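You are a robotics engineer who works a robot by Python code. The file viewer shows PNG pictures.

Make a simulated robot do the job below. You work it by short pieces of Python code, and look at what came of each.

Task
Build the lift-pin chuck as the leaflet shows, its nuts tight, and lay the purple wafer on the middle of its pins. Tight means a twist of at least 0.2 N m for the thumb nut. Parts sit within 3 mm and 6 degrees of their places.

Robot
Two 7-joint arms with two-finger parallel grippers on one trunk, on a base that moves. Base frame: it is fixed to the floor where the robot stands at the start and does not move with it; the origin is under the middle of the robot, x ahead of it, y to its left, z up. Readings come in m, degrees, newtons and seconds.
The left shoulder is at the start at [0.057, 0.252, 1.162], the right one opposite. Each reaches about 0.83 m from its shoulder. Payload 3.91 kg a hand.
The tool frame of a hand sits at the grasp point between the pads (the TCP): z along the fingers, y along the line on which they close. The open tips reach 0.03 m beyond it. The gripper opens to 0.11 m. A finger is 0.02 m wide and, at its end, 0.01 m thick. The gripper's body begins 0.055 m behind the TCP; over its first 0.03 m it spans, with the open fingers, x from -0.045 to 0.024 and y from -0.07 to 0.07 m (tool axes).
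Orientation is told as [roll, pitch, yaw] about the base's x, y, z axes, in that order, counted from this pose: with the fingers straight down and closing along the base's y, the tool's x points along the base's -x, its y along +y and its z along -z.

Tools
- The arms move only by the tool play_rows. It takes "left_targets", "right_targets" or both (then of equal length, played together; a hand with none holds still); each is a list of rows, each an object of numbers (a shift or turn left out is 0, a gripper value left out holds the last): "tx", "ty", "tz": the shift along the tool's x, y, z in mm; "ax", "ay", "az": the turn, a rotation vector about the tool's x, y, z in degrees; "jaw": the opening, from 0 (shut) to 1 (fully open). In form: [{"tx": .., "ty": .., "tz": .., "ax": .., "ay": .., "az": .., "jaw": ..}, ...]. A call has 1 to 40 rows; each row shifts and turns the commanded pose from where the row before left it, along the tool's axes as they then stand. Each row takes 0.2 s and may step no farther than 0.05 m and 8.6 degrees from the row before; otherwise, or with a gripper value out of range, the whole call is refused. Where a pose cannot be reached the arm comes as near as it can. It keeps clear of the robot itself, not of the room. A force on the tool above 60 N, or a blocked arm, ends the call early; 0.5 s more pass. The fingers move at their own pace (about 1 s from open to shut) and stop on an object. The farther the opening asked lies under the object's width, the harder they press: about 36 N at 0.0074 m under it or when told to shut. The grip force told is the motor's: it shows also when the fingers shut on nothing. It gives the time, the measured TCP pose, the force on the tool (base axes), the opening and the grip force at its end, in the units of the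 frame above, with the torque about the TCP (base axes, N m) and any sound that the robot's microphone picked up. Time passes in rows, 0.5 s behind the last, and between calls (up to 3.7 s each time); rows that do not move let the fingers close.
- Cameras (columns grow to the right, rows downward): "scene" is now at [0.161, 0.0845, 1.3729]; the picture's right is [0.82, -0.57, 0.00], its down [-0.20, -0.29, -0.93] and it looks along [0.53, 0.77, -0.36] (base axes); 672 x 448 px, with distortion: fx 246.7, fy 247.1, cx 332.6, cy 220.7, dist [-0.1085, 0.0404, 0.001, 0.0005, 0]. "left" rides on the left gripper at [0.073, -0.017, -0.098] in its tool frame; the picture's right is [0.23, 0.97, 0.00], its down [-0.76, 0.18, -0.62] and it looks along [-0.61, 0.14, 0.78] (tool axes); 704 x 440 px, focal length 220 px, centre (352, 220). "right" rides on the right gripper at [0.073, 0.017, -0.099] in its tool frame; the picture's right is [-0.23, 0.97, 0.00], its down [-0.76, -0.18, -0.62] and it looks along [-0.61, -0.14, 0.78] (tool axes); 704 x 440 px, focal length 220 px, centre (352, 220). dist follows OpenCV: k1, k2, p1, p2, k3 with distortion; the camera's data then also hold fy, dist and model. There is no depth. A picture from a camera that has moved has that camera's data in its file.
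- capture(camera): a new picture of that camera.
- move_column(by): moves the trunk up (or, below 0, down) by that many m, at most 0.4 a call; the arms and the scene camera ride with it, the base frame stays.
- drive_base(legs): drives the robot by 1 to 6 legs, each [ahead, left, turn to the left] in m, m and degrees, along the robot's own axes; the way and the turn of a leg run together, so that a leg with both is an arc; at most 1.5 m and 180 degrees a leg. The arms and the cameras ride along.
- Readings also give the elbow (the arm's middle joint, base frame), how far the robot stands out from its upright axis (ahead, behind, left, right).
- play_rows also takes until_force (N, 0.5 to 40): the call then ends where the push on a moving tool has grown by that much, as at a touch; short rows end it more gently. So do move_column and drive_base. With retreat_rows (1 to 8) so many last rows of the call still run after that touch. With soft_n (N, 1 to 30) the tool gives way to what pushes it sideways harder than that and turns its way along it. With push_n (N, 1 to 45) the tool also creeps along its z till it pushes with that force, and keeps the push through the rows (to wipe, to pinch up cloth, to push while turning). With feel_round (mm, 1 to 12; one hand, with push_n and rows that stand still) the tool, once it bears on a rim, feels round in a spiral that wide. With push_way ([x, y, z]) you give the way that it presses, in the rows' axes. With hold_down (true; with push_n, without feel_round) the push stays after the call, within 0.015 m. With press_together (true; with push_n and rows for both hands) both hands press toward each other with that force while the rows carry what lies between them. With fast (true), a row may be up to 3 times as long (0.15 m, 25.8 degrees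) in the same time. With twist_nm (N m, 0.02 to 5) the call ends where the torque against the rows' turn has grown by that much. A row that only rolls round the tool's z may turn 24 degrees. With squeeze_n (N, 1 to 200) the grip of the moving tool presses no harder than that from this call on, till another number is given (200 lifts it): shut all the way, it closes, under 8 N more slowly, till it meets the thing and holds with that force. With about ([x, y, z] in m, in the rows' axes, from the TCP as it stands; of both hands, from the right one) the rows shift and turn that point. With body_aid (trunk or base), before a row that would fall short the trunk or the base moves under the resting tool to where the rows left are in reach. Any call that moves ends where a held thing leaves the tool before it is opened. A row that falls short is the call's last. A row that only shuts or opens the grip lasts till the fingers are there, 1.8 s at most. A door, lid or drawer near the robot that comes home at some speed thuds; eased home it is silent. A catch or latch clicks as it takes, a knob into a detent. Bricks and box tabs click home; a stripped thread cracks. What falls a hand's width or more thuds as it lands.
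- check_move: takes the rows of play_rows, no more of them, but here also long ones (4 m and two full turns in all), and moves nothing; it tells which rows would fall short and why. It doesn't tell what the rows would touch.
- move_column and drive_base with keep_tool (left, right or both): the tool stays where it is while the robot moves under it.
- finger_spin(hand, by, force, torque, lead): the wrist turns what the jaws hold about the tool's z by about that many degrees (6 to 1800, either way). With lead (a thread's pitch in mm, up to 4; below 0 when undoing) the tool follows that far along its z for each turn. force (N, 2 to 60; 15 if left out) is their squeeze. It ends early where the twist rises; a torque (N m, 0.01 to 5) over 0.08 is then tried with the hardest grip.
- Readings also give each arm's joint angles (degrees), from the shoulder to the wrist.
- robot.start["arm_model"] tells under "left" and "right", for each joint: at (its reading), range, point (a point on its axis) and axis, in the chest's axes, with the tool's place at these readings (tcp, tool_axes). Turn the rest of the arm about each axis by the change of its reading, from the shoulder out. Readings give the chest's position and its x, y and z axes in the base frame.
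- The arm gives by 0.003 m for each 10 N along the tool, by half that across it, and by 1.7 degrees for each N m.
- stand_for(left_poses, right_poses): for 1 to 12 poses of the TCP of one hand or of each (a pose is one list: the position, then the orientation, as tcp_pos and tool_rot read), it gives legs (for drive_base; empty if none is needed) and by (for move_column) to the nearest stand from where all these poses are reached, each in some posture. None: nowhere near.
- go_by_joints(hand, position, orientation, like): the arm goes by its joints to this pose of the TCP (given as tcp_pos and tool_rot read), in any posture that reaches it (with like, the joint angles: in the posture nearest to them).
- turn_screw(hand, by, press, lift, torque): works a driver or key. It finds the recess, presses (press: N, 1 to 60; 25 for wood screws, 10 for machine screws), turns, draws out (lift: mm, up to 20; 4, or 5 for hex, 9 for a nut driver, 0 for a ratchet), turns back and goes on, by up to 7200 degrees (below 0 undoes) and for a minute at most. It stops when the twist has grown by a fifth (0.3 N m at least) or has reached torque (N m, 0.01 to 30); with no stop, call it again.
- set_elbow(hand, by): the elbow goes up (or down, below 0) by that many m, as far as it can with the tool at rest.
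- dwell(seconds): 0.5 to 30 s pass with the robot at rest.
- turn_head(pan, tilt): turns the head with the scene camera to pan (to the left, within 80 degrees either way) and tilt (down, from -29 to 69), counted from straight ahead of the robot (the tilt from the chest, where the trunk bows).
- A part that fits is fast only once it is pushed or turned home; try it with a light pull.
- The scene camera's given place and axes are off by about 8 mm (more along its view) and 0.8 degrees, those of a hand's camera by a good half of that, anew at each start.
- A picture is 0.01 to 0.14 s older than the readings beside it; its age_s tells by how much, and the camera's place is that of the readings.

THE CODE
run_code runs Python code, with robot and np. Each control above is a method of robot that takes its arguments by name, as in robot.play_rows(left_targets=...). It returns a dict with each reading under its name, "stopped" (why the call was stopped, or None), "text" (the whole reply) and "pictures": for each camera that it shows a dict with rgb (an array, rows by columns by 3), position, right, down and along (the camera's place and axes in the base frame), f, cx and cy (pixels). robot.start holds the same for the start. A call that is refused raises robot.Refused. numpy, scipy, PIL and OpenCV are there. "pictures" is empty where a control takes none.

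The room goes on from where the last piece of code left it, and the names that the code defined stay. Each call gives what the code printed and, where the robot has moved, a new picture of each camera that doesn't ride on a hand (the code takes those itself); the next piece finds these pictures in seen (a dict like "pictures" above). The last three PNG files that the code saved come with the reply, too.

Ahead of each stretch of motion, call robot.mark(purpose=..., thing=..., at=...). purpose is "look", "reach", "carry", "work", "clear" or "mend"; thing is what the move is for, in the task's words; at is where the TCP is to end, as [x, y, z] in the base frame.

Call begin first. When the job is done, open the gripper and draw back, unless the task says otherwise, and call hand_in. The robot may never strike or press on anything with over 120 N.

Request:
begin()

```text
The code runs in /workdir/runs/start0.
t: 0.0
left_tcp_pos: [0.3532, 0.3788, 1.1798]
left_tool_rot: [0.0, 0.0, 0.1]
left_wrist_force: [-0.6, -0.2, -0.1]
left_moment: [0.01, 0.02, 0.03]
left_gripper_width: 0.1103
left_grip_force: 0.1
left_joint angles: [16.3, 113.7, 33.5, 117.8, 122.5, -98.8, 39.2]
left_elbow: [0.1034, 0.552, 1.3088]
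right_tcp_pos: [0.3037, 0.0516, 1.2356]
right_tool_rot: [0.5, 1.2, -1.6]
right_wrist_force: [-0.6, 0.8, -0.2]
right_moment: [-0.02, 0.03, 0.02]
right_gripper_width: 0.1102
right_grip_force: 0.1
right_joint angles: [134.8, -0.6, -61.9, 96.3, 116.5, -112.4, 109.5]
right_elbow: [0.3656, -0.2231, 1.2931]
trunk travel left (down, up): [-0.423, 0.091]
robot x, y, heading: [0.0006, -0.002, 0.3]
stands out: [0.435, 0.281, 0.629, 0.317]
chest position: [0.0384, -0.0009, 1.1697]
chest axes: [[0.9113, 0.0, -0.4118], [0.0, 1.0, 0.0], [0.4118, 0.0, 0.9113]]
head pan, tilt: [55.3, 21.0]
at 0 s; pictures: scene
```

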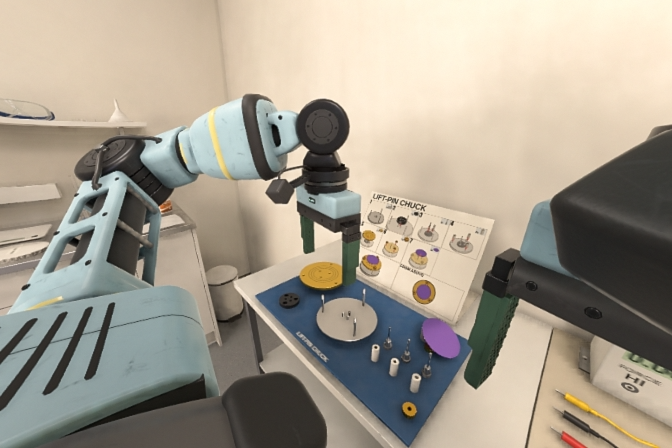

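```python
from PIL import Image
import cv2, json
print(robot.start.keys())
print(robot.start['text'])
print(robot.start['arm_model'])
P={}
for c in ['scene','left','right']:
    r=robot.capture(camera=c)
    p=r['pictures'][c]
    P[c]=p
    print(c,{k:v for k,v in p.items() if k!='rgb'},p['rgb'].shape)
    im=Image.fromarray(p['rgb'])
    im.resize((im.width*2,im.height*2),Image.LANCZOS).save(c+'0.png')
```

```text
dict_keys(['stopped', 'text', 't', 'left_tcp_pos', 'left_tool_rot', 'left_wrist_force', 'left_moment', 'left_gripper_width', 'left_grip_force', 'left_joint angles', 'left_elbow', 'right_tcp_pos', 'right_tool_rot', 'right_wrist_force', 'right_moment', 'right_gripper_width', 'right_grip_force', 'right_joint angles', 'right_elbow', 'trunk travel left (down, up)', 'robot x, y, heading', 'stands out', 'chest position', 'chest axes', 'head pan, tilt', 'pictures', 'arm_model'])
t: 0.0
left_tcp_pos: [0.3532, 0.3788, 1.1798]
left_tool_rot: [0.0, 0.0, 0.1]
left_wrist_force: [-0.6, -0.2, -0.1]
left_moment: [0.01, 0.02, 0.03]
left_gripper_width: 0.1103
left_grip_force: 0.1
left_joint angles: [16.3, 113.7, 33.5, 117.8, 122.5, -98.8, 39.2]
left_elbow: [0.1034, 0.552, 1.3088]
right_tcp_pos: [0.3037, 0.0516, 1.2356]
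right_tool_rot: [0.5, 1.2, -1.6]
right_wrist_force: [-0.6, 0.8, -0.2]
right_moment: [-0.02, 0.03, 0.02]
right_gripper_width: 0.1102
right_grip_force: 0.1
right_joint angles: [134.8, -0.6, -61.9, 96.3, 116.5, -112.4, 109.5]
right_elbow: [0.3656, -0.2231, 1.2931]
trunk travel left (down, up): [-0.423, 0.091]
robot x, y, heading: [0.0006, -0.002, 0.3]
stands out: [0.435, 0.281, 0.629, 0.317]
chest position: [0.0384, -0.0009, 1.1697]
chest axes: [[0.9113, 0.0, -0.4118], [0.0, 1.0, 0.0], [0.4118, 0.0, 0.9113]]
head pan, tilt: [55.3, 21.0]
{'left': {'at': [16.28, 113.75, 33.48, 117.83, 122.52, -98.78, 39.21], 'range': [[-66.0, 170.0], [-23.0, 147.0], [-147.0, 147.0], [2.0, 144.0], [-164.0, 164.0], [-115.0, 115.0], [-172.0, 172.0]], 'point': [[0.02, 0.182, 0.0], [0.02, 0.252, 0.0], [0.0087, 0.3434, 0.0386], [0.0022, 0.55, 0.1502], [0.0709, 0.5098, 0.2152], [0.2037, 0.3795, 0.3103], [0.2263, 0.3795, 0.2602]], 'axis': [[0.0, -1.0, 0.0], [0.9599, 0.0, 0.2803], [0.1129, -0.9153, -0.3866], [0.7436, 0.3359, -0.5782], [-0.6355, 0.6238, -0.4549], [-0.575, -0.7757, -0.2603], [-0.4122, -0.0002, 0.9111]], 'slides': [False, False, False, False, False, False, False], 'tcp': [0.282, 0.3795, 0.1372], 'tool_axes': [[-0.9111, -0.0012, -0.4122], [-0.0012, 1.0, -0.0003], [0.4122, 0.0002, -0.9111]]}, 'right': {'at': [134.78, -0.55, -61.94, 96.32, 116.53, -112.45, 109.54], 'range': [[-66.0, 170.0], [-23.0, 147.0], [-147.0, 147.0], [2.0, 144.0], [-164.0, 164.0], [-115.0, 115.0], [-172.0, 172.0]], 'point': [[0.02, -0.182, 0.0], [0.02, -0.252, 0.0], [0.0909, -0.251, 0.0703], [0.2461, -0.2223, 0.2442], [0.2255, -0.133, 0.2907], [0.1391, 0.05, 0.3426], [0.1608, 0.0505, 0.2921]], 'axis': [[0.0, -1.0, 0.0], [0.7044, 0.0, -0.7098], [0.7098, 0.0096, 0.7043], [-0.6183, -0.4704, 0.6296], [-0.4135, 0.876, 0.2484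], [0.8742, 0.3056, 0.3774], [0.3932, 0.0105, -0.9194]], 'slides': [False, False, False, False, False, False, False], 'tcp': [0.2138, 0.052, 0.168], 'tool_axes': [[-0.9191, 0.0305, -0.3928], [0.0239, 0.9995, 0.0216], [0.3932, 0.0105, -0.9194]]}}
scene {'position': array([0.161 , 0.0845, 1.3729]), 'right': array([ 0.8224, -0.5688,  0.    ]), 'down': array([-0.2039, -0.2948, -0.9335]), 'along': array([ 0.531 ,  0.7678, -0.3585]), 'f': 246.7, 'cx': 332.6, 'cy': 220.7, 'fy': 247.1, 'dist': array([-0.1085,  0.0404,  0.001 ,  0.0005,  0.    ]), 'model': 'radial', 'age_s': 0.042} (448, 672, 3)
left {'position': array([0.2805, 0.3621, 1.2764]), 'right': array([-2.290e-01,  9.735e-01, -7.000e-04]), 'down': array([0.7618, 0.1797, 0.6224]), 'along': array([ 0.606 ,  0.142 , -0.7827]), 'f': 219.6, 'cx': 352.0, 'cy': 220.0, 'age_s': 0.045} (440, 704, 3)
right {'position': array([0.2323, 0.07  , 1.3342]), 'right': array([0.2559, 0.9667, 0.0056]), 'down': array([ 0.7684, -0.207 ,  0.6057]), 'along': array([ 0.5867, -0.1506, -0.7958]), 'f': 219.6, 'cx': 352.0, 'cy': 220.0, 'age_s': 0.031} (440, 704, 3)
at 0 s; pictures: scene0.png, left0.png, right0.png
```

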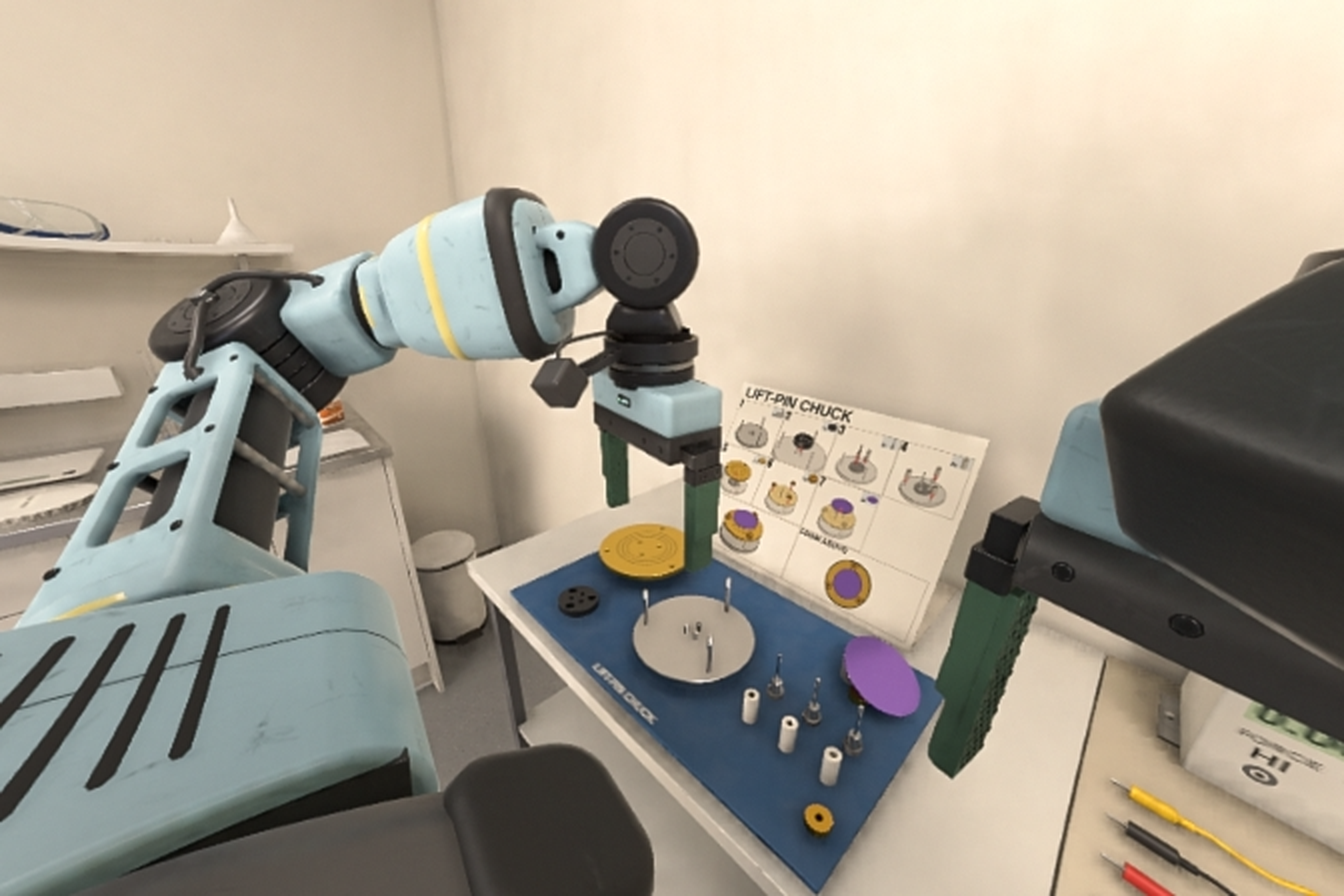

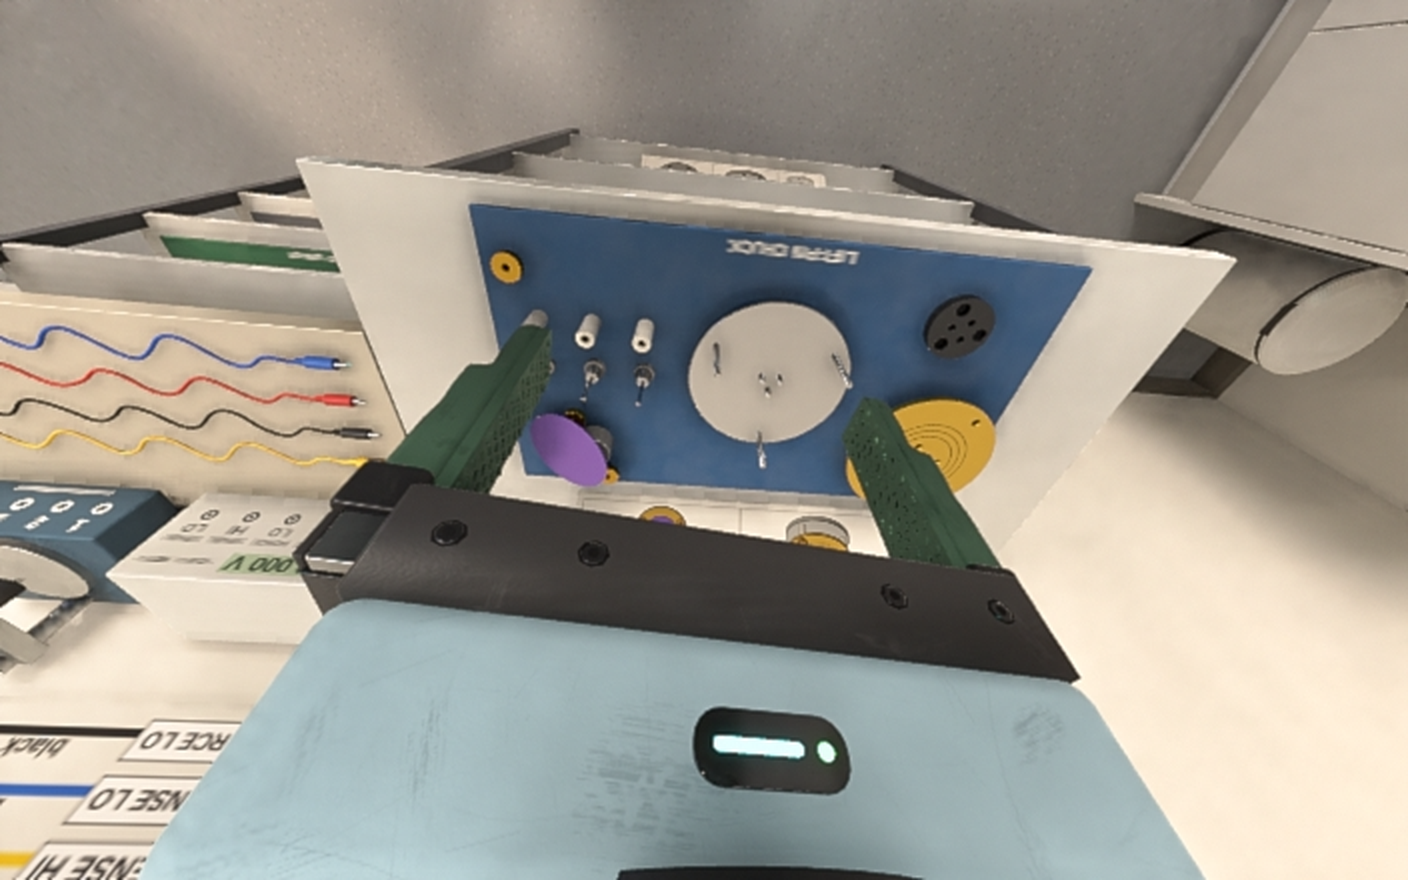

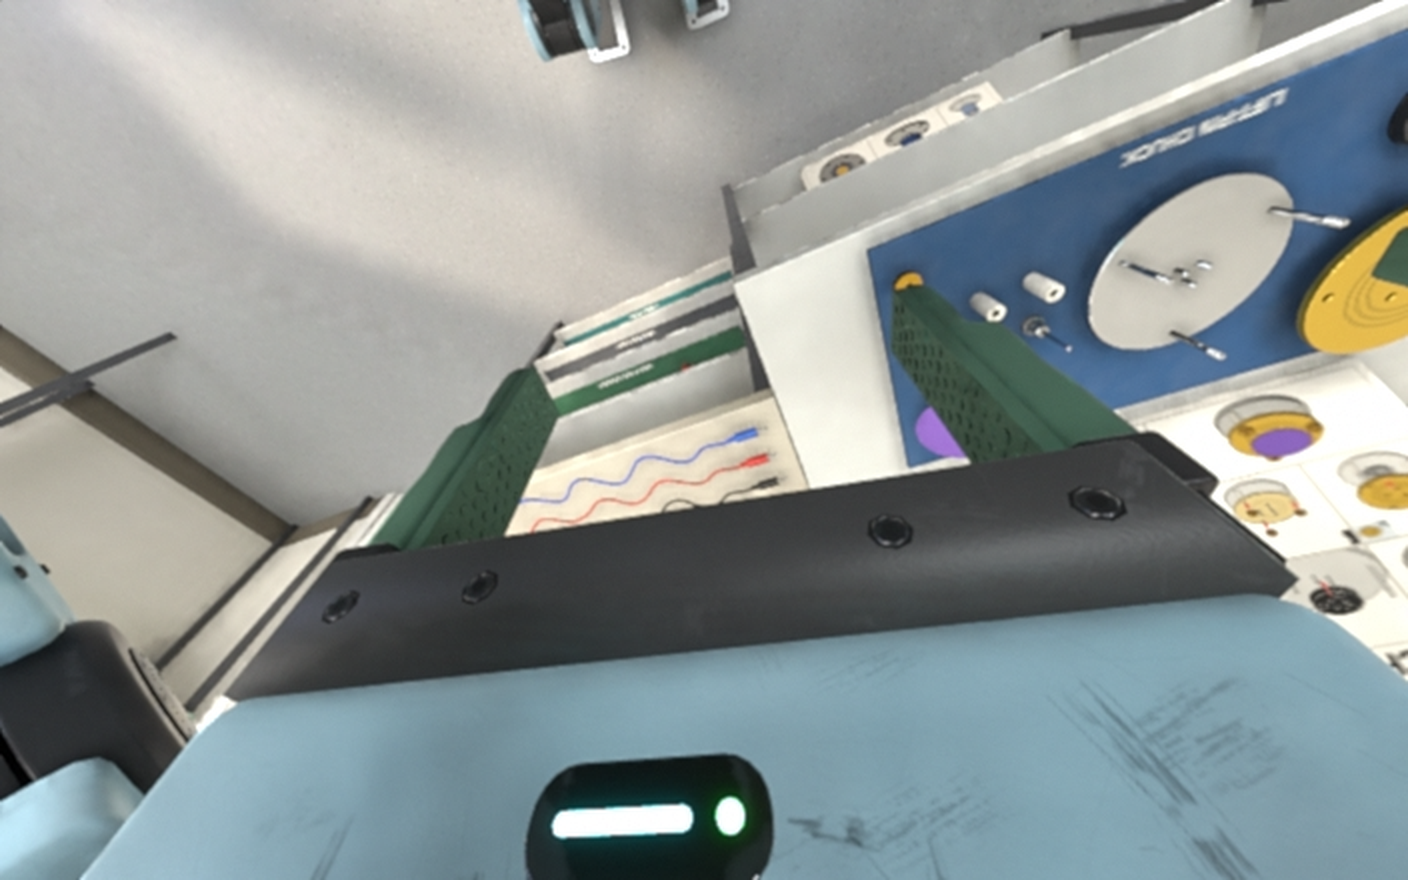

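```python
def crop(p,box,s,name):
    im=Image.fromarray(p['rgb'] if isinstance(p,dict) else p).crop(box)
    im=im.resize((im.width*s,im.height*s),Image.BICUBIC); im.save(name); return im
crop(P['scene'],(350,180,505,330),8,'a.png')
crop(P['scene'],(250,250,480,448),6,'b.png')
crop(P['left'],(225,90,555,280),4,'c.png')
```

```text
at 0 s; pictures: a.png, b.png, c.png
```

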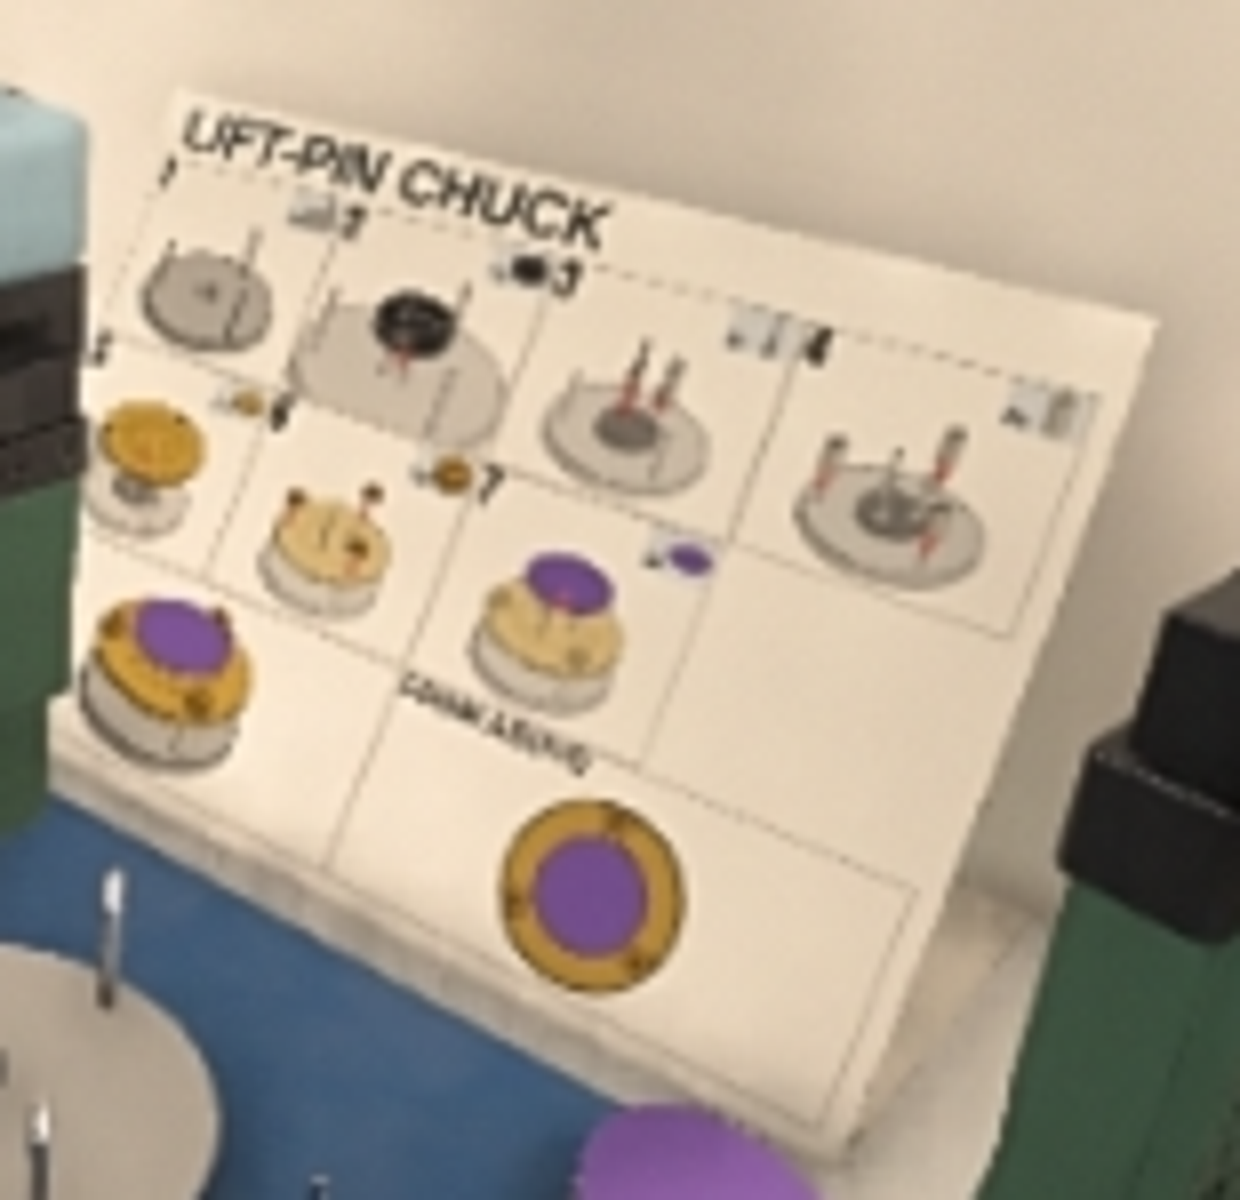

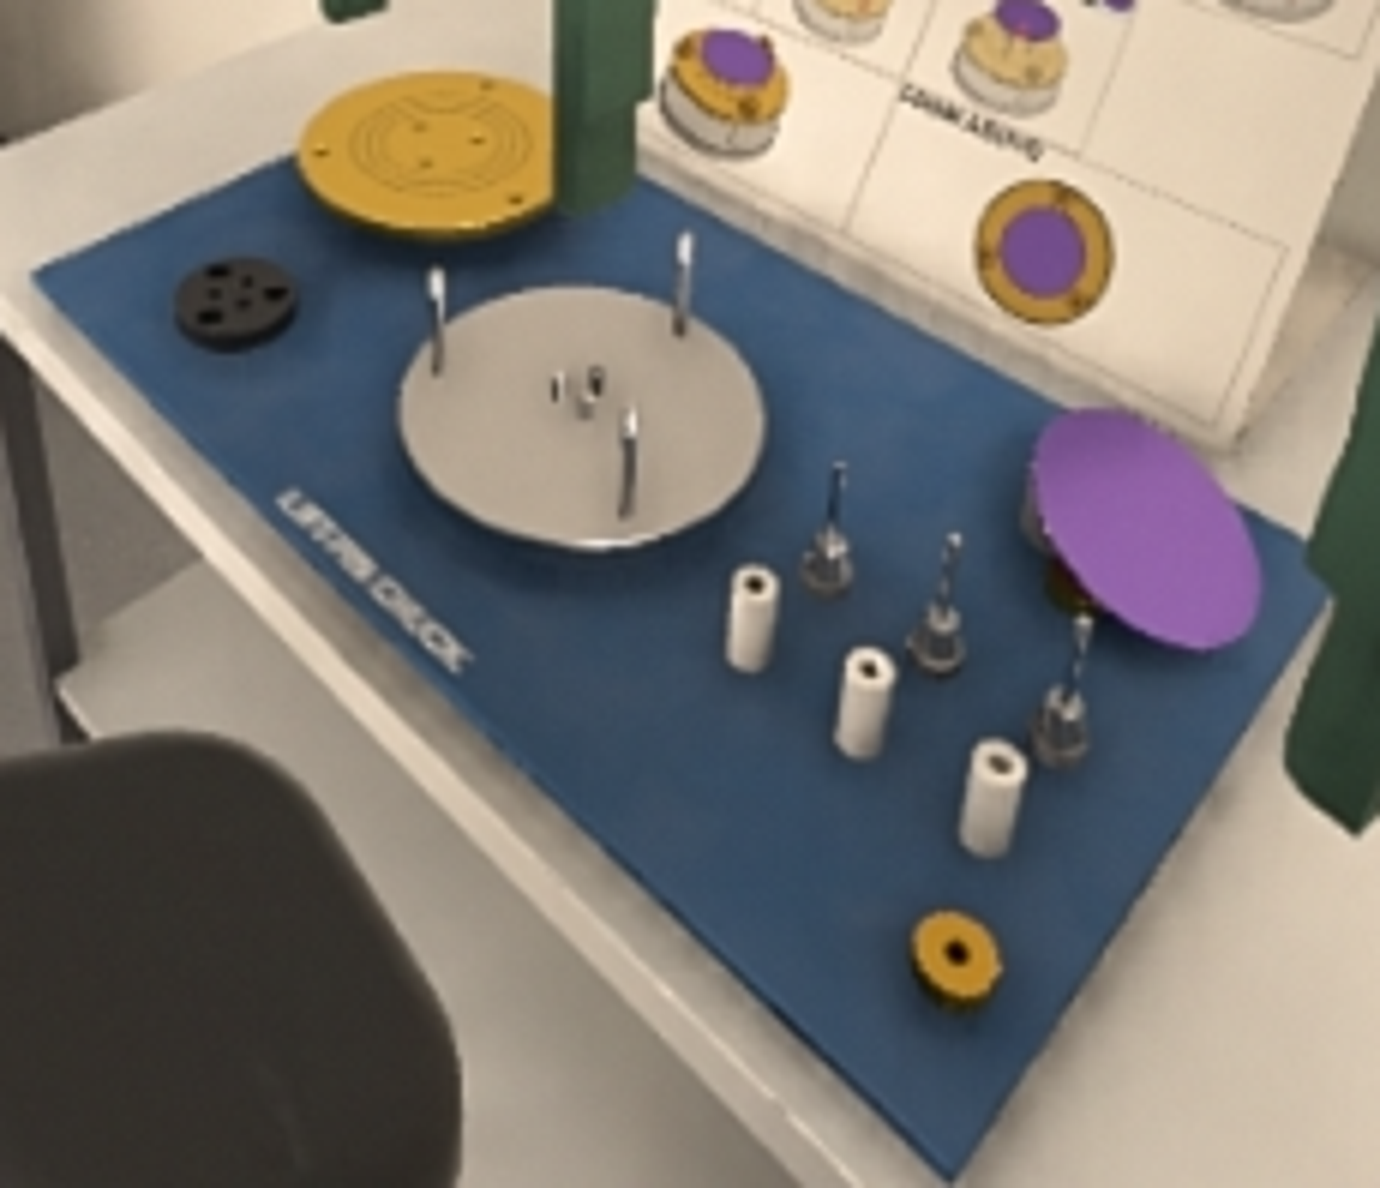

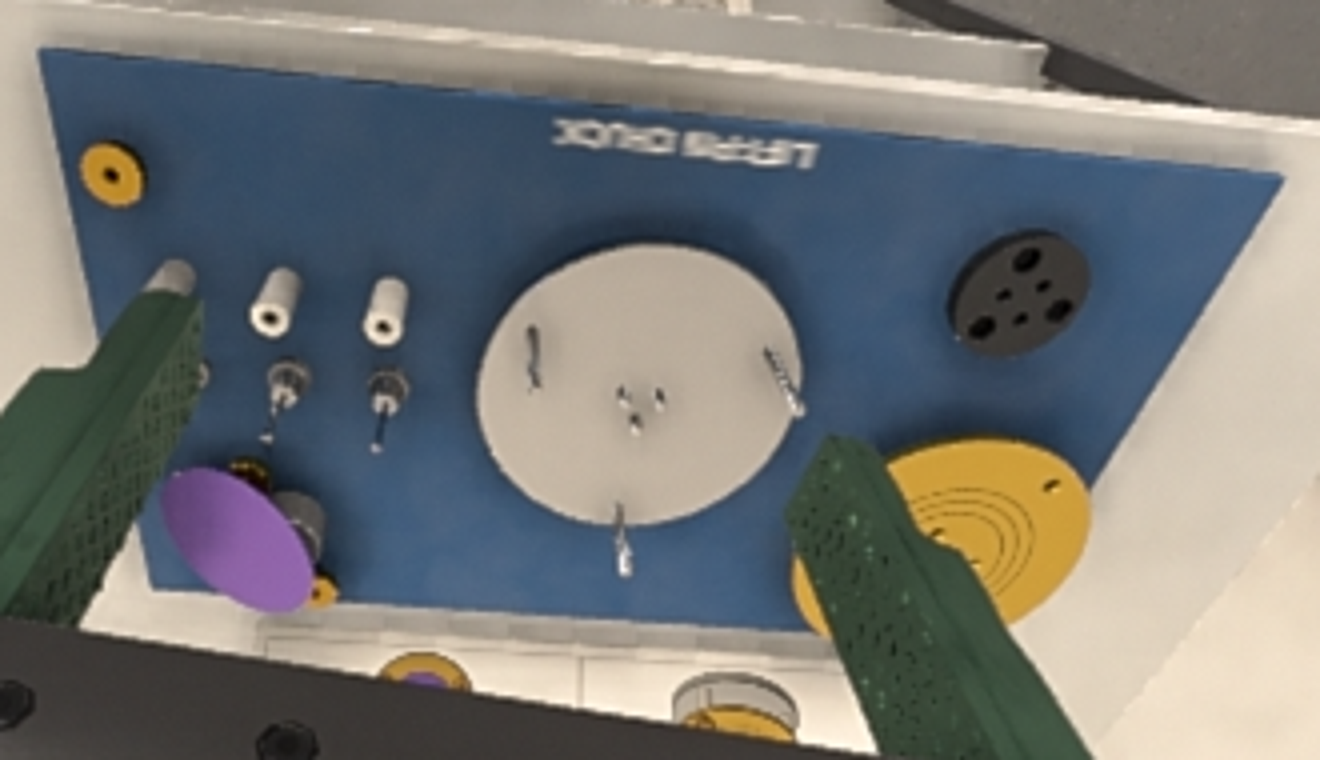

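```python
from scipy.spatial.transform import Rotation as Rot
from scipy.optimize import least_squares
np.set_printoptions(precision=4,suppress=True,linewidth=150)
def camR(p):
    R=np.stack([p['right'],p['down'],p['along']],1)
    u,s,vt=np.linalg.svd(R); return u@vt
def Kd(p):
    K=np.array([[p['f'],0,p['cx']],[0,p.get('fy',p['f']),p['cy']],[0,0,1.]])
    return K,np.array(p.get('dist',np.zeros(5)),float)
def ray(p,uv):
    K,d=Kd(p)
    n=cv2.undistortPointsIter(np.array([[uv]],float),K,d,None,None,(3,100,1e-9))[0,0]
    v=camR(p)@np.array([n[0],n[1],1]); return np.array(p['position']),v/np.linalg.norm(v)
def proj(p,X):
    X=np.atleast_2d(np.array(X,float)); K,d=Kd(p)
    Xc=(X-p['position'])@camR(p)
    return cv2.projectPoints(Xc,np.zeros(3),np.zeros(3),K,d)[0][:,0]
def onz(p,uv,z):
    o,v=ray(p,uv); return o+v*(z-o[2])/v[2]
def tri(obs):
    A=np.zeros((3,3));b=np.zeros(3)
    for p,uv in obs:
        o,v=ray(p,uv);M=np.eye(3)-np.outer(v,v);A+=M;b+=M@o
    X=np.linalg.solve(A,b)
    return X,[np.round(proj(p,X)[0]-uv,1) for p,uv in obs]
S=lambda x,y:(250+x/6-.5,250+y/6-.5)
L=lambda x,y:(225+x/4-.5,90+y/4-.5)
Rr=lambda x,y:(x/2-.5,y/2-.5)
pts={'nut1':(S(957,953),L(112,175),None),
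'sp1':(S(755,583),L(383,326),Rr(1053,294)),
'sp2':(S(869,668),L(269,317),Rr(996,313)),
'pin1':(S(840,466),L(376,447),Rr(1069,348)),
'pin2':(S(954,538),L(266,437),None),
'studL':(S(436,272),L(798,411),Rr(1345,223)),
'studF':(S(685,236),L(626,572),Rr(1223,357)),
'studR':(S(630,410),L(535,387),Rr(1170,282)),
'matNL':(S(32,275),L(1284,177),None),
'matNR':(S(952,1185),L(39,47),Rr(868,249)),
'matFR':(S(1345,560),L(152,588),Rr(908,467)),
'blkA':(S(208,316),L(1027,259),None),
'blkB':(S(218,271),L(1059,310),None),
'blkC':(S(276,294),L(982,327),None),
'goldh':(S(321,152),L(1052,486),None),
}
for k,(a,b,c) in pts.items():
    obs=[(P['scene'],a),(P['left'],b)]+([(P['right'],c)] if c else [])
    print(k,*tri(obs))
crop(P['right'],(430,10,704,330),4,'c.png')
crop(P['left'],(250,150,350,260),12,'b.png')
crop(P['scene'],(400,305,475,385),14,'a.png')
```

```text
nut1 [0.4278 0.229  0.9071] [array([-0.2,  0.2]), array([-0.1,  0.3])]
sp1 [0.4518 0.3474 0.9352] [array([-0.8,  1.2]), array([ 0. , -1.3]), array([0.8, 2.7])]
sp2 [0.4594 0.3    0.9331] [array([-1.1,  1.4]), array([-0.1, -1.5]), array([0.8, 3. ])]
pin1 [0.496  0.3533 0.9613] [array([-1.3,  1. ]), array([-0.2, -0.8]), array([0.2, 2.6])]
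pin2 [0.507  0.3068 0.9593] [array([-0.7,  0.6]), array([-0.4,  1.1])]
studL [0.4232 0.5096 0.9848] [array([-0.2,  0.2]), array([ 0.7, -2.6]), array([0. , 3.2])]
studF [0.5244 0.4723 0.9816] [array([-0.7,  0.5]), array([-0.2, -0.2]), array([0.1, 1.4])]
studR [0.4442 0.4105 0.9739] [array([-0.7,  0.6]), array([ 0.1, -1.4]), array([0.3, 2.6])]
matNL [0.3133 0.702  0.9052] [array([2.1, 0.4]), array([ 4.7, -2.5])]
matNR [0.3862 0.1963 0.8875] [array([-1.7,  1.2]), array([-0.3, -3.1]), array([0.3, 4.2])]
matFR [0.6733 0.2366 0.8956] [array([-1. ,  2.1]), array([-0.3,  0.3]), array([0.8, 1.6])]
blkA [0.3634 0.6014 0.9282] [array([ 1.8, -0.2]), array([ 2.6, -2.3])]
blkB [0.3795 0.6253 0.9312] [array([ 1.6, -0.2]), array([ 2.4, -2.1])]
blkC [0.3959 0.5999 0.9276] [array([ 1.3, -0.3]), array([ 1.7, -1.7])]
goldh [0.4484 0.652  0.9579] [array([ 0.9, -0.3]), array([ 1.1, -1.2])]
at 0 s; pictures: c.png, b.png, a.png
```

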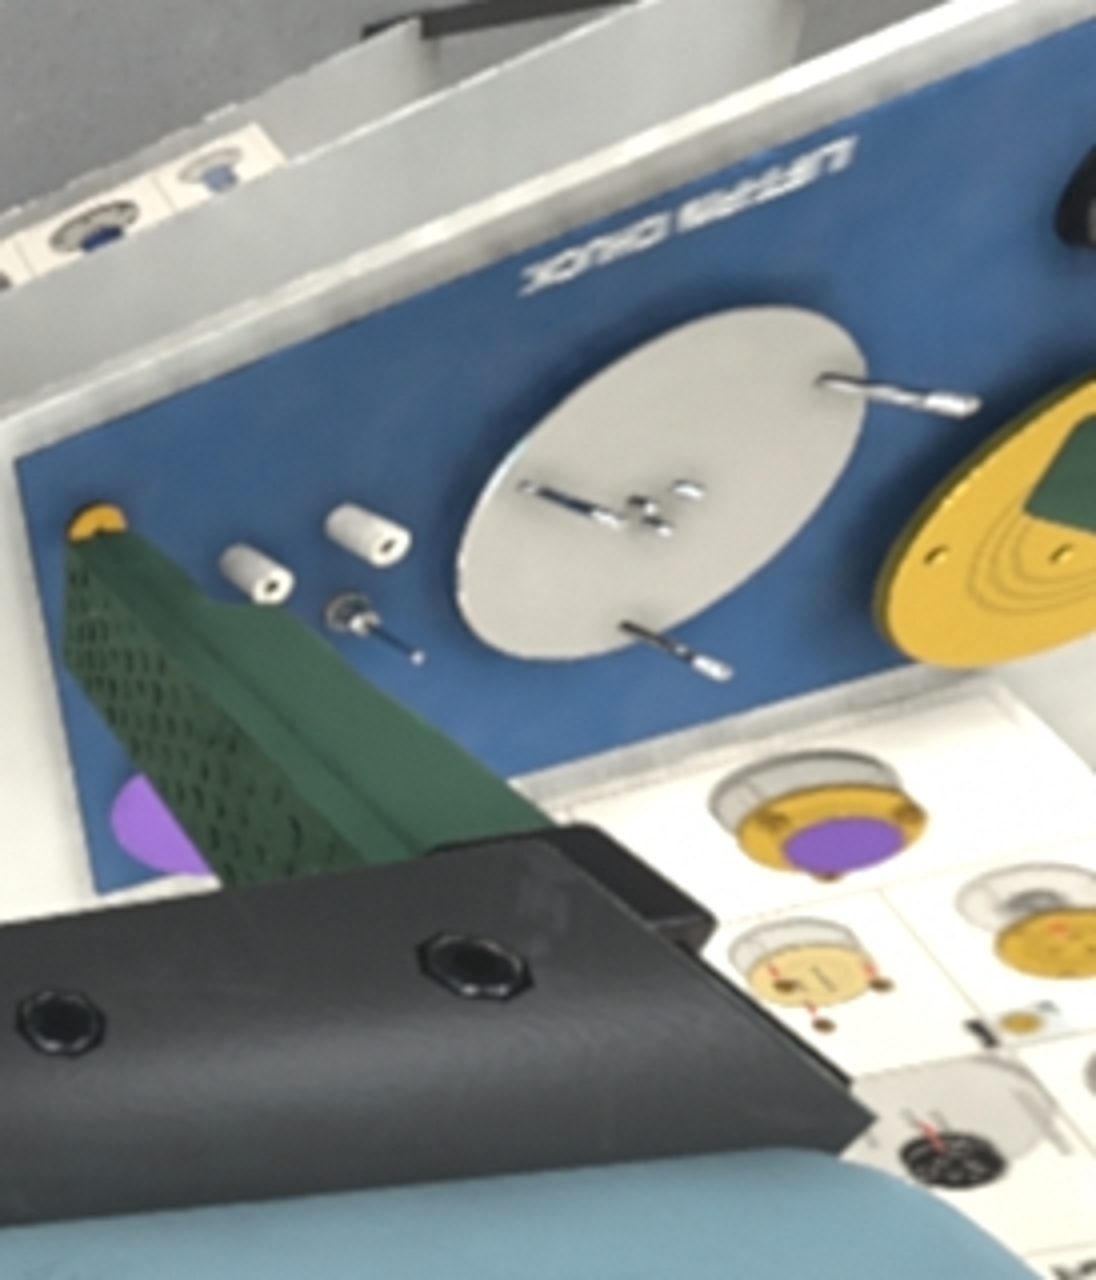

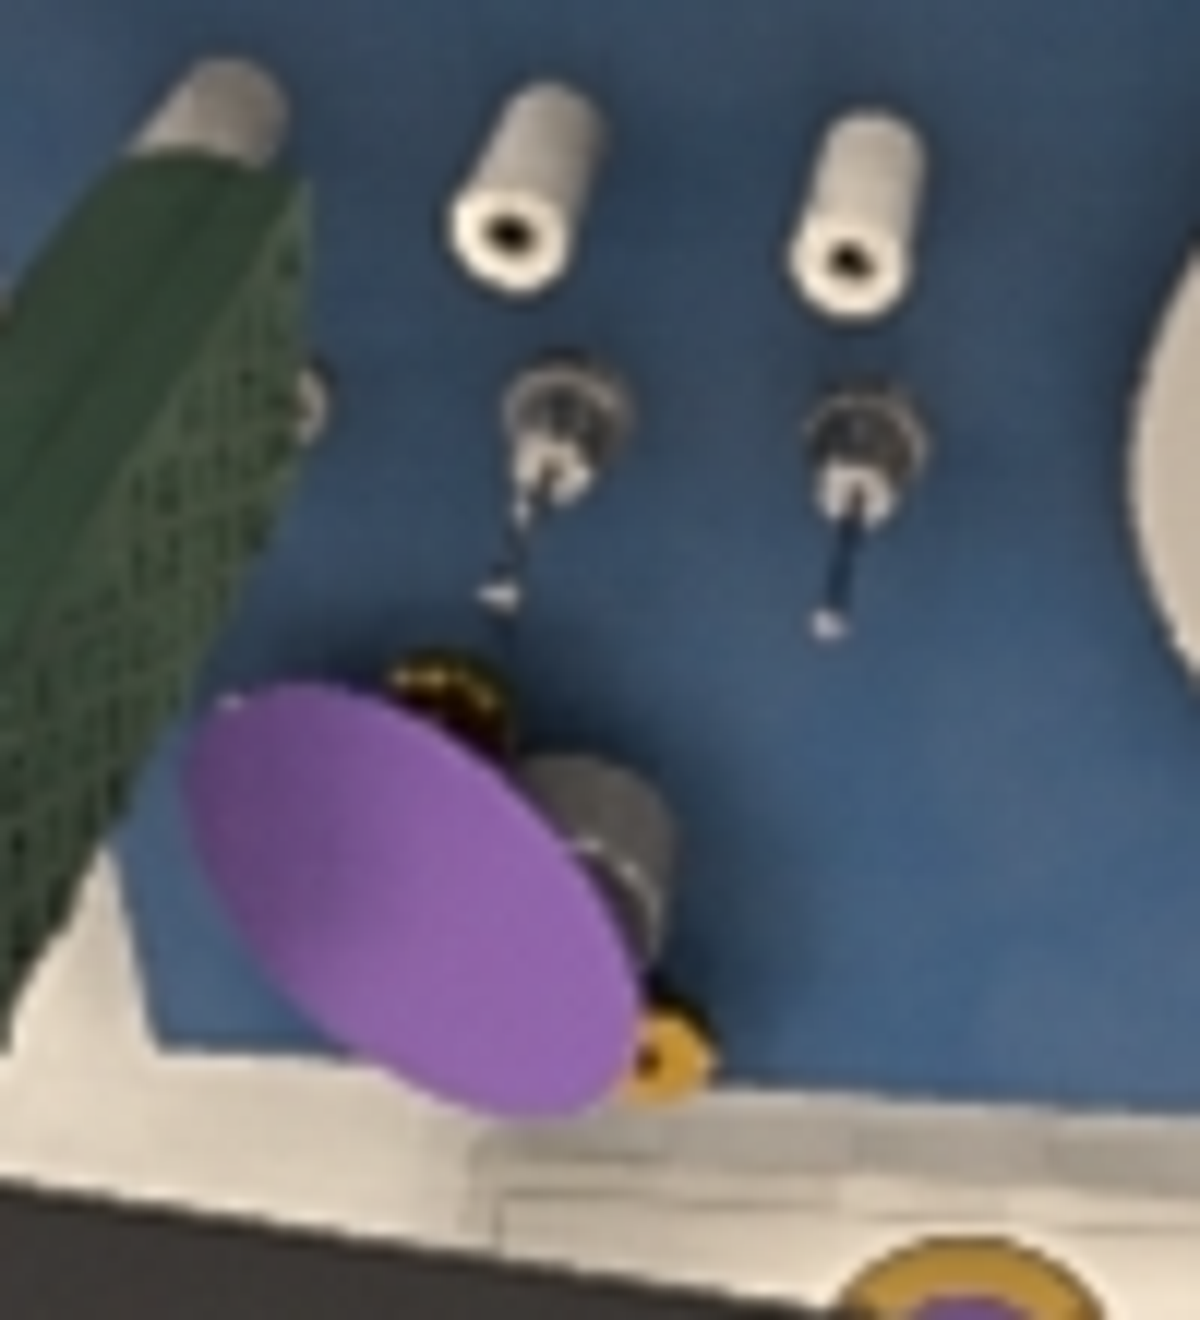

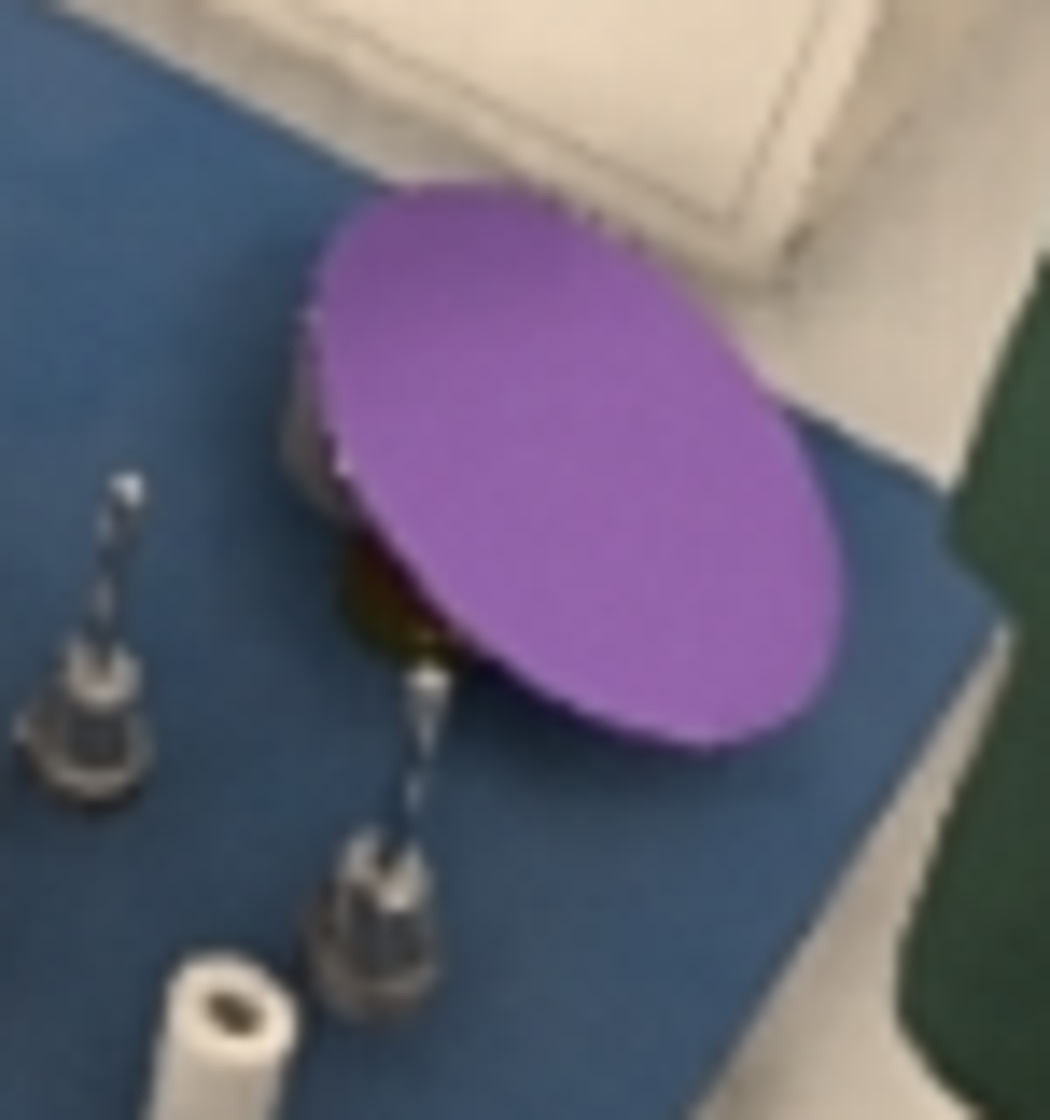

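```python
R2=lambda x,y:(430+x/4-.5,10+y/4-.5)
obs={'nut1':(S(957,953),L(112,175),None),
'sp1':(S(755,583),L(383,326),R2(390,547)),
'sp2':(S(869,668),L(269,317),R2(272,586)),
'pin1':(S(840,466),L(376,447),R2(418,657)),
'pin2':(S(954,538),L(266,437),None),
'studL':(S(436,272),L(798,411),R2(972,405)),
'studF':(S(685,236),L(626,572),R2(724,672)),
'studR':(S(630,410),L(535,387),R2(618,521)),
'studLb':(S(438,371),L(768,350),R2(824,380)),
'studFb':(S(679,332),L(619,506),R2(626,626)),
'studRb':(S(625,513),L(533,329),R2(527,486)),
'matNL':(S(32,275),L(1284,177),None),
'matNR':(S(952,1185),L(39,47),R2(15,458)),
'matFR':(None,L(152,588),R2(96,894)),
'blkA':(S(208,316),L(1027,259),None),
'blkB':(S(218,271),L(1059,310),None),
'blkC':(S(276,294),L(982,327),None),
'goldh':(S(321,152),L(1052,486),None),
'goldh2':(S(516,200),None,R2(936,553)),
}
names=list(obs); cams=['scene','left','right']
def adj(p,d):
    q=dict(p);R=camR(p);R2_=R@Rot.from_rotvec(d[3:6]).as_matrix()
    q['position']=p['position']+R@d[:3];q['right'],q['down'],q['along']=R2_.T;return q
X0=np.array([tri([(P[c],o) for c,o in zip(cams,obs[n]) if o])[0] for n in names])
def res(x):
    D=x[:18].reshape(3,6);X=dict(zip(names,x[18:].reshape(-1,3)));r=[]
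    for i,c in enumerate(cams):
        q=adj(P[c],D[i])
        for n in names:
            if obs[n][i]: r+=list((proj(q,X[n])[0]-obs[n][i])/0.4)
        s=1 if i==0 else .55
        r+=list(D[i,:3]/(.005*s))+list(D[i,3:]/np.radians(.5*s))
    for g in [('matNL','matNR','matFR'),('studL','studF','studR'),('studLb','studFb','studRb'),('blkA','blkB','blkC'),('sp1','sp2'),('pin1','pin2')]:
        for n in g[1:]: r.append((X[n][2]-X[g[0]][2])/.0002)
    for n in 'LFR': r+=list((X['stud'+n][:2]-X['stud'+n+'b'][:2])/.0002)
    return np.array(r)
sol=least_squares(res,np.r_[np.zeros(18),X0.ravel()],x_scale=.001)
D0=sol.x[:18].reshape(3,6);X=dict(zip(names,sol.x[18:].reshape(-1,3)))
print(sol.cost,D0[:,:3],np.degrees(D0[:,3:]))
for n in names: print(n,X[n])
Q={c:adj(P[c],D0[i]) for i,c in enumerate(cams)}
def ortho(p,z,x0,x1,y0,y1,res=.0005):
    xs=np.arange(x1,x0,-res);ys=np.arange(y1,y0,-res)
    G=np.stack([*np.meshgrid(xs,ys,indexing='ij'),np.full((len(xs),len(ys)),z)],-1)
    uv=proj(p,G.reshape(-1,3)).reshape(len(xs),len(ys),2).astype(np.float32)
    return cv2.remap(p['rgb'],uv[...,0],uv[...,1],cv2.INTER_CUBIC)
Image.fromarray(ortho(Q['scene'],.94,.28,.72,.12,.78)).save('a.png')
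Image.fromarray(ortho(Q['left'],.94,.28,.72,.12,.78)).save('b.png')
```

```text
25.540462990747717 [[-0.0003  0.0081 -0.0024]
 [ 0.0026 -0.0004 -0.0069]
 [ 0.0013  0.0028  0.0061]] [[-0.0928  0.3009  0.2432]
 [ 0.1532  0.1785  0.0481]
 [-0.2481 -0.6619 -0.1864]]
nut1 [0.4284 0.2252 0.8932]
sp1 [0.4605 0.3494 0.9159]
sp2 [0.4672 0.299  0.9159]
pin1 [0.508  0.3557 0.9416]
pin2 [0.5145 0.306  0.9416]
studL [0.44   0.5327 0.9511]
studF [0.5474 0.4894 0.951 ]
studR [0.4556 0.4178 0.9509]
studLb [0.44   0.5326 0.896 ]
studFb [0.5474 0.4895 0.896 ]
studRb [0.4556 0.4179 0.8961]
matNL [0.3153 0.7331 0.8747]
matNR [0.3887 0.1916 0.8747]
matFR [0.6907 0.2325 0.8747]
blkA [0.3715 0.6308 0.8918]
blkB [0.3903 0.6602 0.8918]
blkC [0.4065 0.629  0.8918]
goldh [0.475  0.7061 0.9063]
goldh2 [0.5292 0.5962 0.9171]
at 0 s; pictures: a.png, b.png
```

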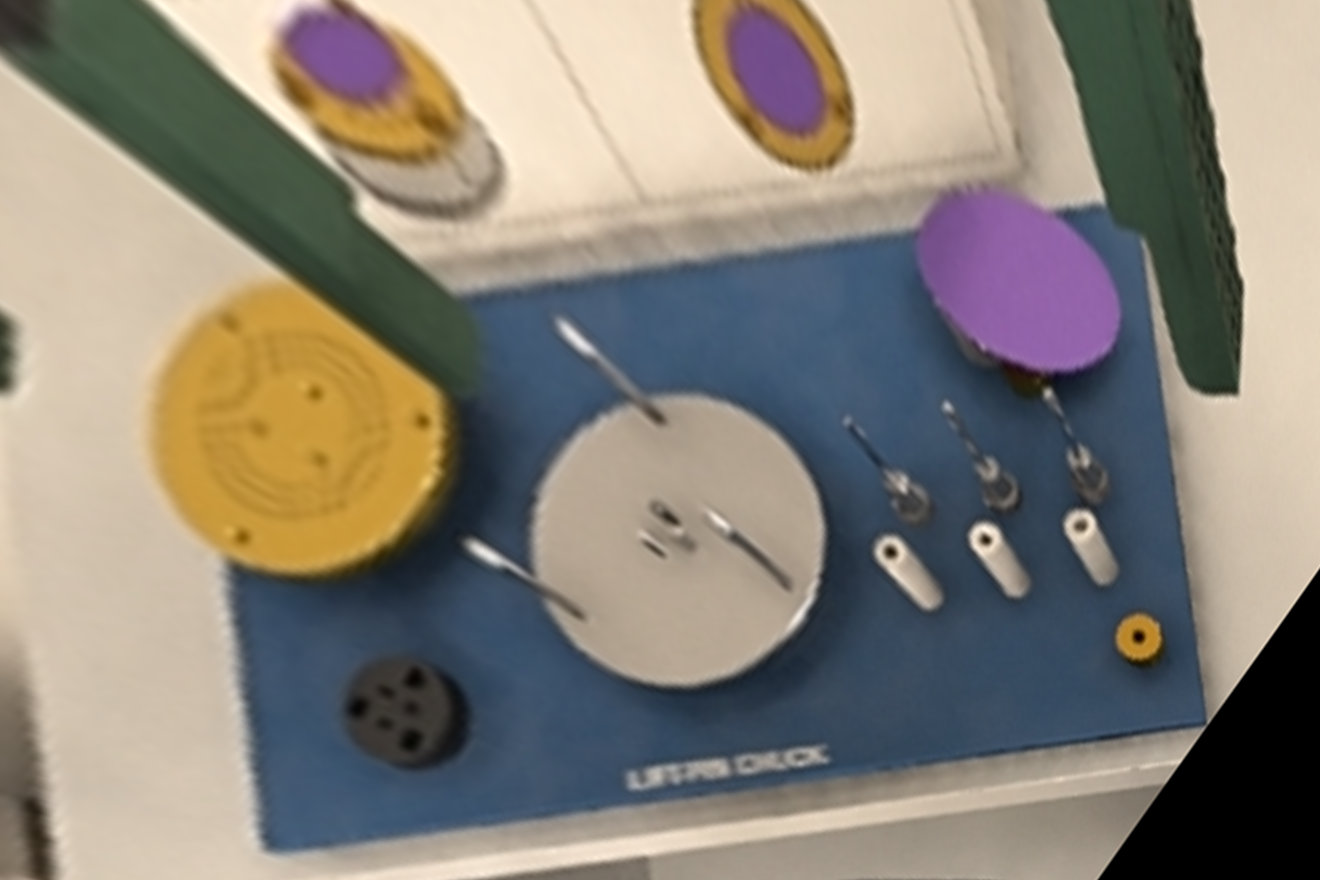

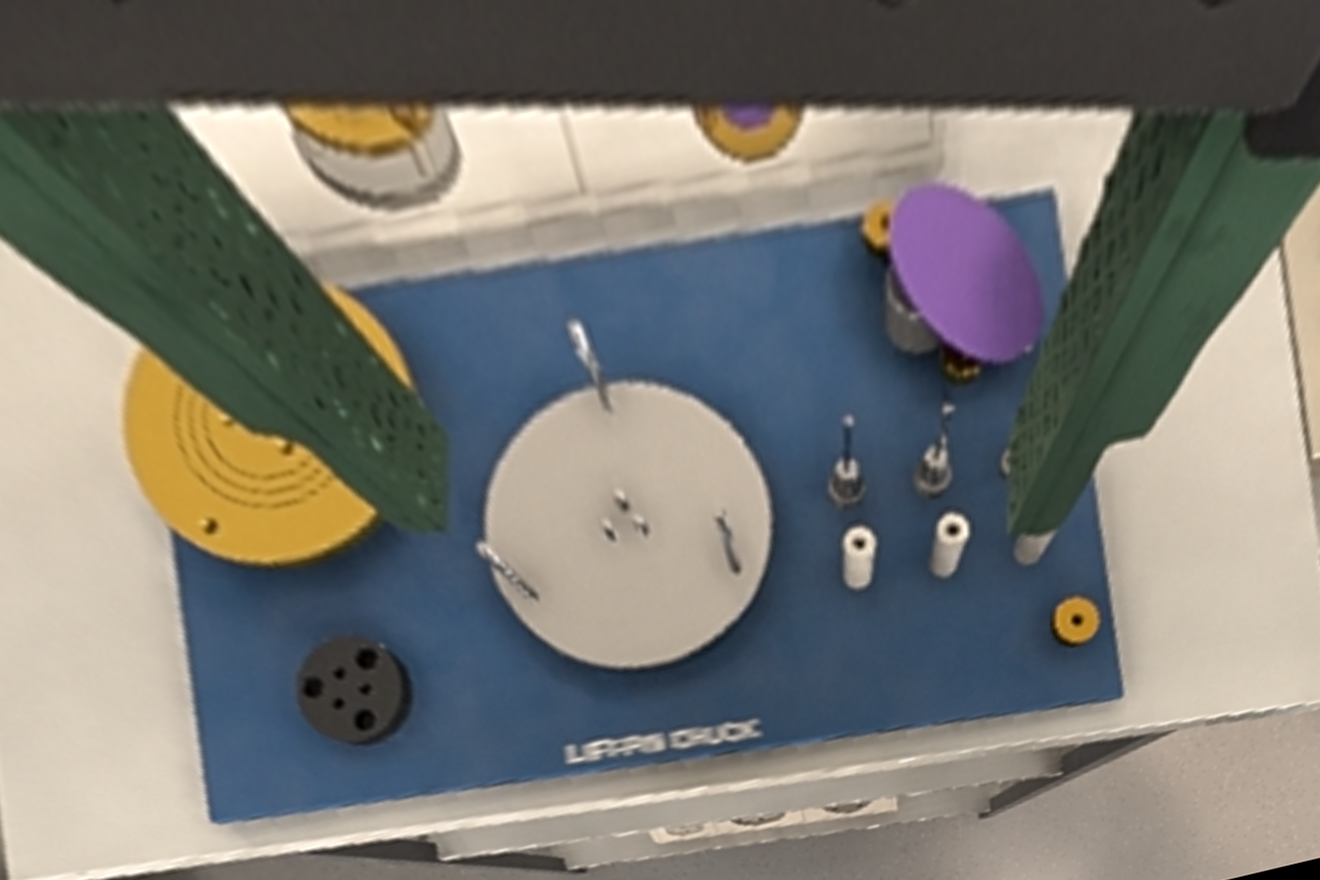

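```python
def purple_mask(rgb,s=4):
    im=cv2.resize(rgb,None,fx=s,fy=s,interpolation=cv2.INTER_CUBIC).astype(float)
    m=((im[...,0]+im[...,2])/2-im[...,1]>20)&(im[...,0]>im[...,1]+8)&(im[...,2]>im[...,1]+15)
    return m.astype(np.uint8)
def cont(m,s=4):
    cs,_=cv2.findContours(m,cv2.RETR_EXTERNAL,cv2.CHAIN_APPROX_NONE)
    c=max(cs,key=cv2.contourArea)[:,0].astype(float)
    return (c+.5)/s-.5
def rays(p,uv):
    K,d=Kd(p)
    n=cv2.undistortPointsIter(np.array(uv,float).reshape(-1,1,2),K,d,None,None,(3,100,1e-9))[:,0]
    v=np.c_[n,np.ones(len(n))]@camR(p).T; return np.array(p['position']),v/np.linalg.norm(v,axis=1)[:,None]
cs={c:cont(purple_mask(P[c]['rgb']))[::5] for c in ['scene','left']}
rs={c:rays(Q[c],cs[c]) for c in cs}
def rw(x):
    n=np.array([x[3],x[4],1]);n/=np.linalg.norm(n);r=[]
    for c in rs:
        o,v=rs[c];t=((x[:3]-o)@n)/(v@n);Y=o+v*t[:,None]
        r+=list(np.linalg.norm(Y-x[:3],axis=1)-x[5])
    return np.array(r)*1000
for n0 in [(0,0),(.5,-.5),(-.5,-.5),(0,-1),(-1,0),(-1,-1)]:
    s=least_squares(rw,[.62,.28,.93,*n0,.05],loss='soft_l1');print(s.x,s.cost,np.degrees(np.arctan(np.hypot(*s.x[3:5]))))
L3=lambda x,y:(250+x/12-.5,150+y/12-.5)
print('nut far',onz(Q['left'],L3(648,1060),.893))
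print('nut under',onz(Q['left'],L3(450,700),.878))
print('stand',onz(Q['left'],L3(590,755),.875),onz(Q['left'],L3(678,840),.875))
```

```text
[ 0.621   0.2872  0.8977  0.0835 -0.4274  0.0507] 18.47135885550599 23.53116054128886
[ 0.621   0.2872  0.8977  0.0835 -0.4274  0.0507] 18.4713588555142 23.53116064988787
[ 0.621   0.2872  0.8977  0.0835 -0.4274  0.0507] 18.47135885550824 23.53116061800789
[ 0.621   0.2872  0.8977  0.0835 -0.4274  0.0507] 18.471358855502206 23.53116036749521
[ 0.621   0.2872  0.8977  0.0835 -0.4274  0.0507] 18.471358855502253 23.531160228122697
[ 0.621   0.2872  0.8977  0.0835 -0.4274  0.0507] 18.47135885550193 23.531160303079755
nut far [0.6542 0.3341 0.893 ]
nut under [0.5852 0.288  0.878 ]
stand [0.5944 0.3142 0.875 ] [0.6113 0.3327 0.875 ]
at 0 s; pictures: none, as the robot has not moved
```

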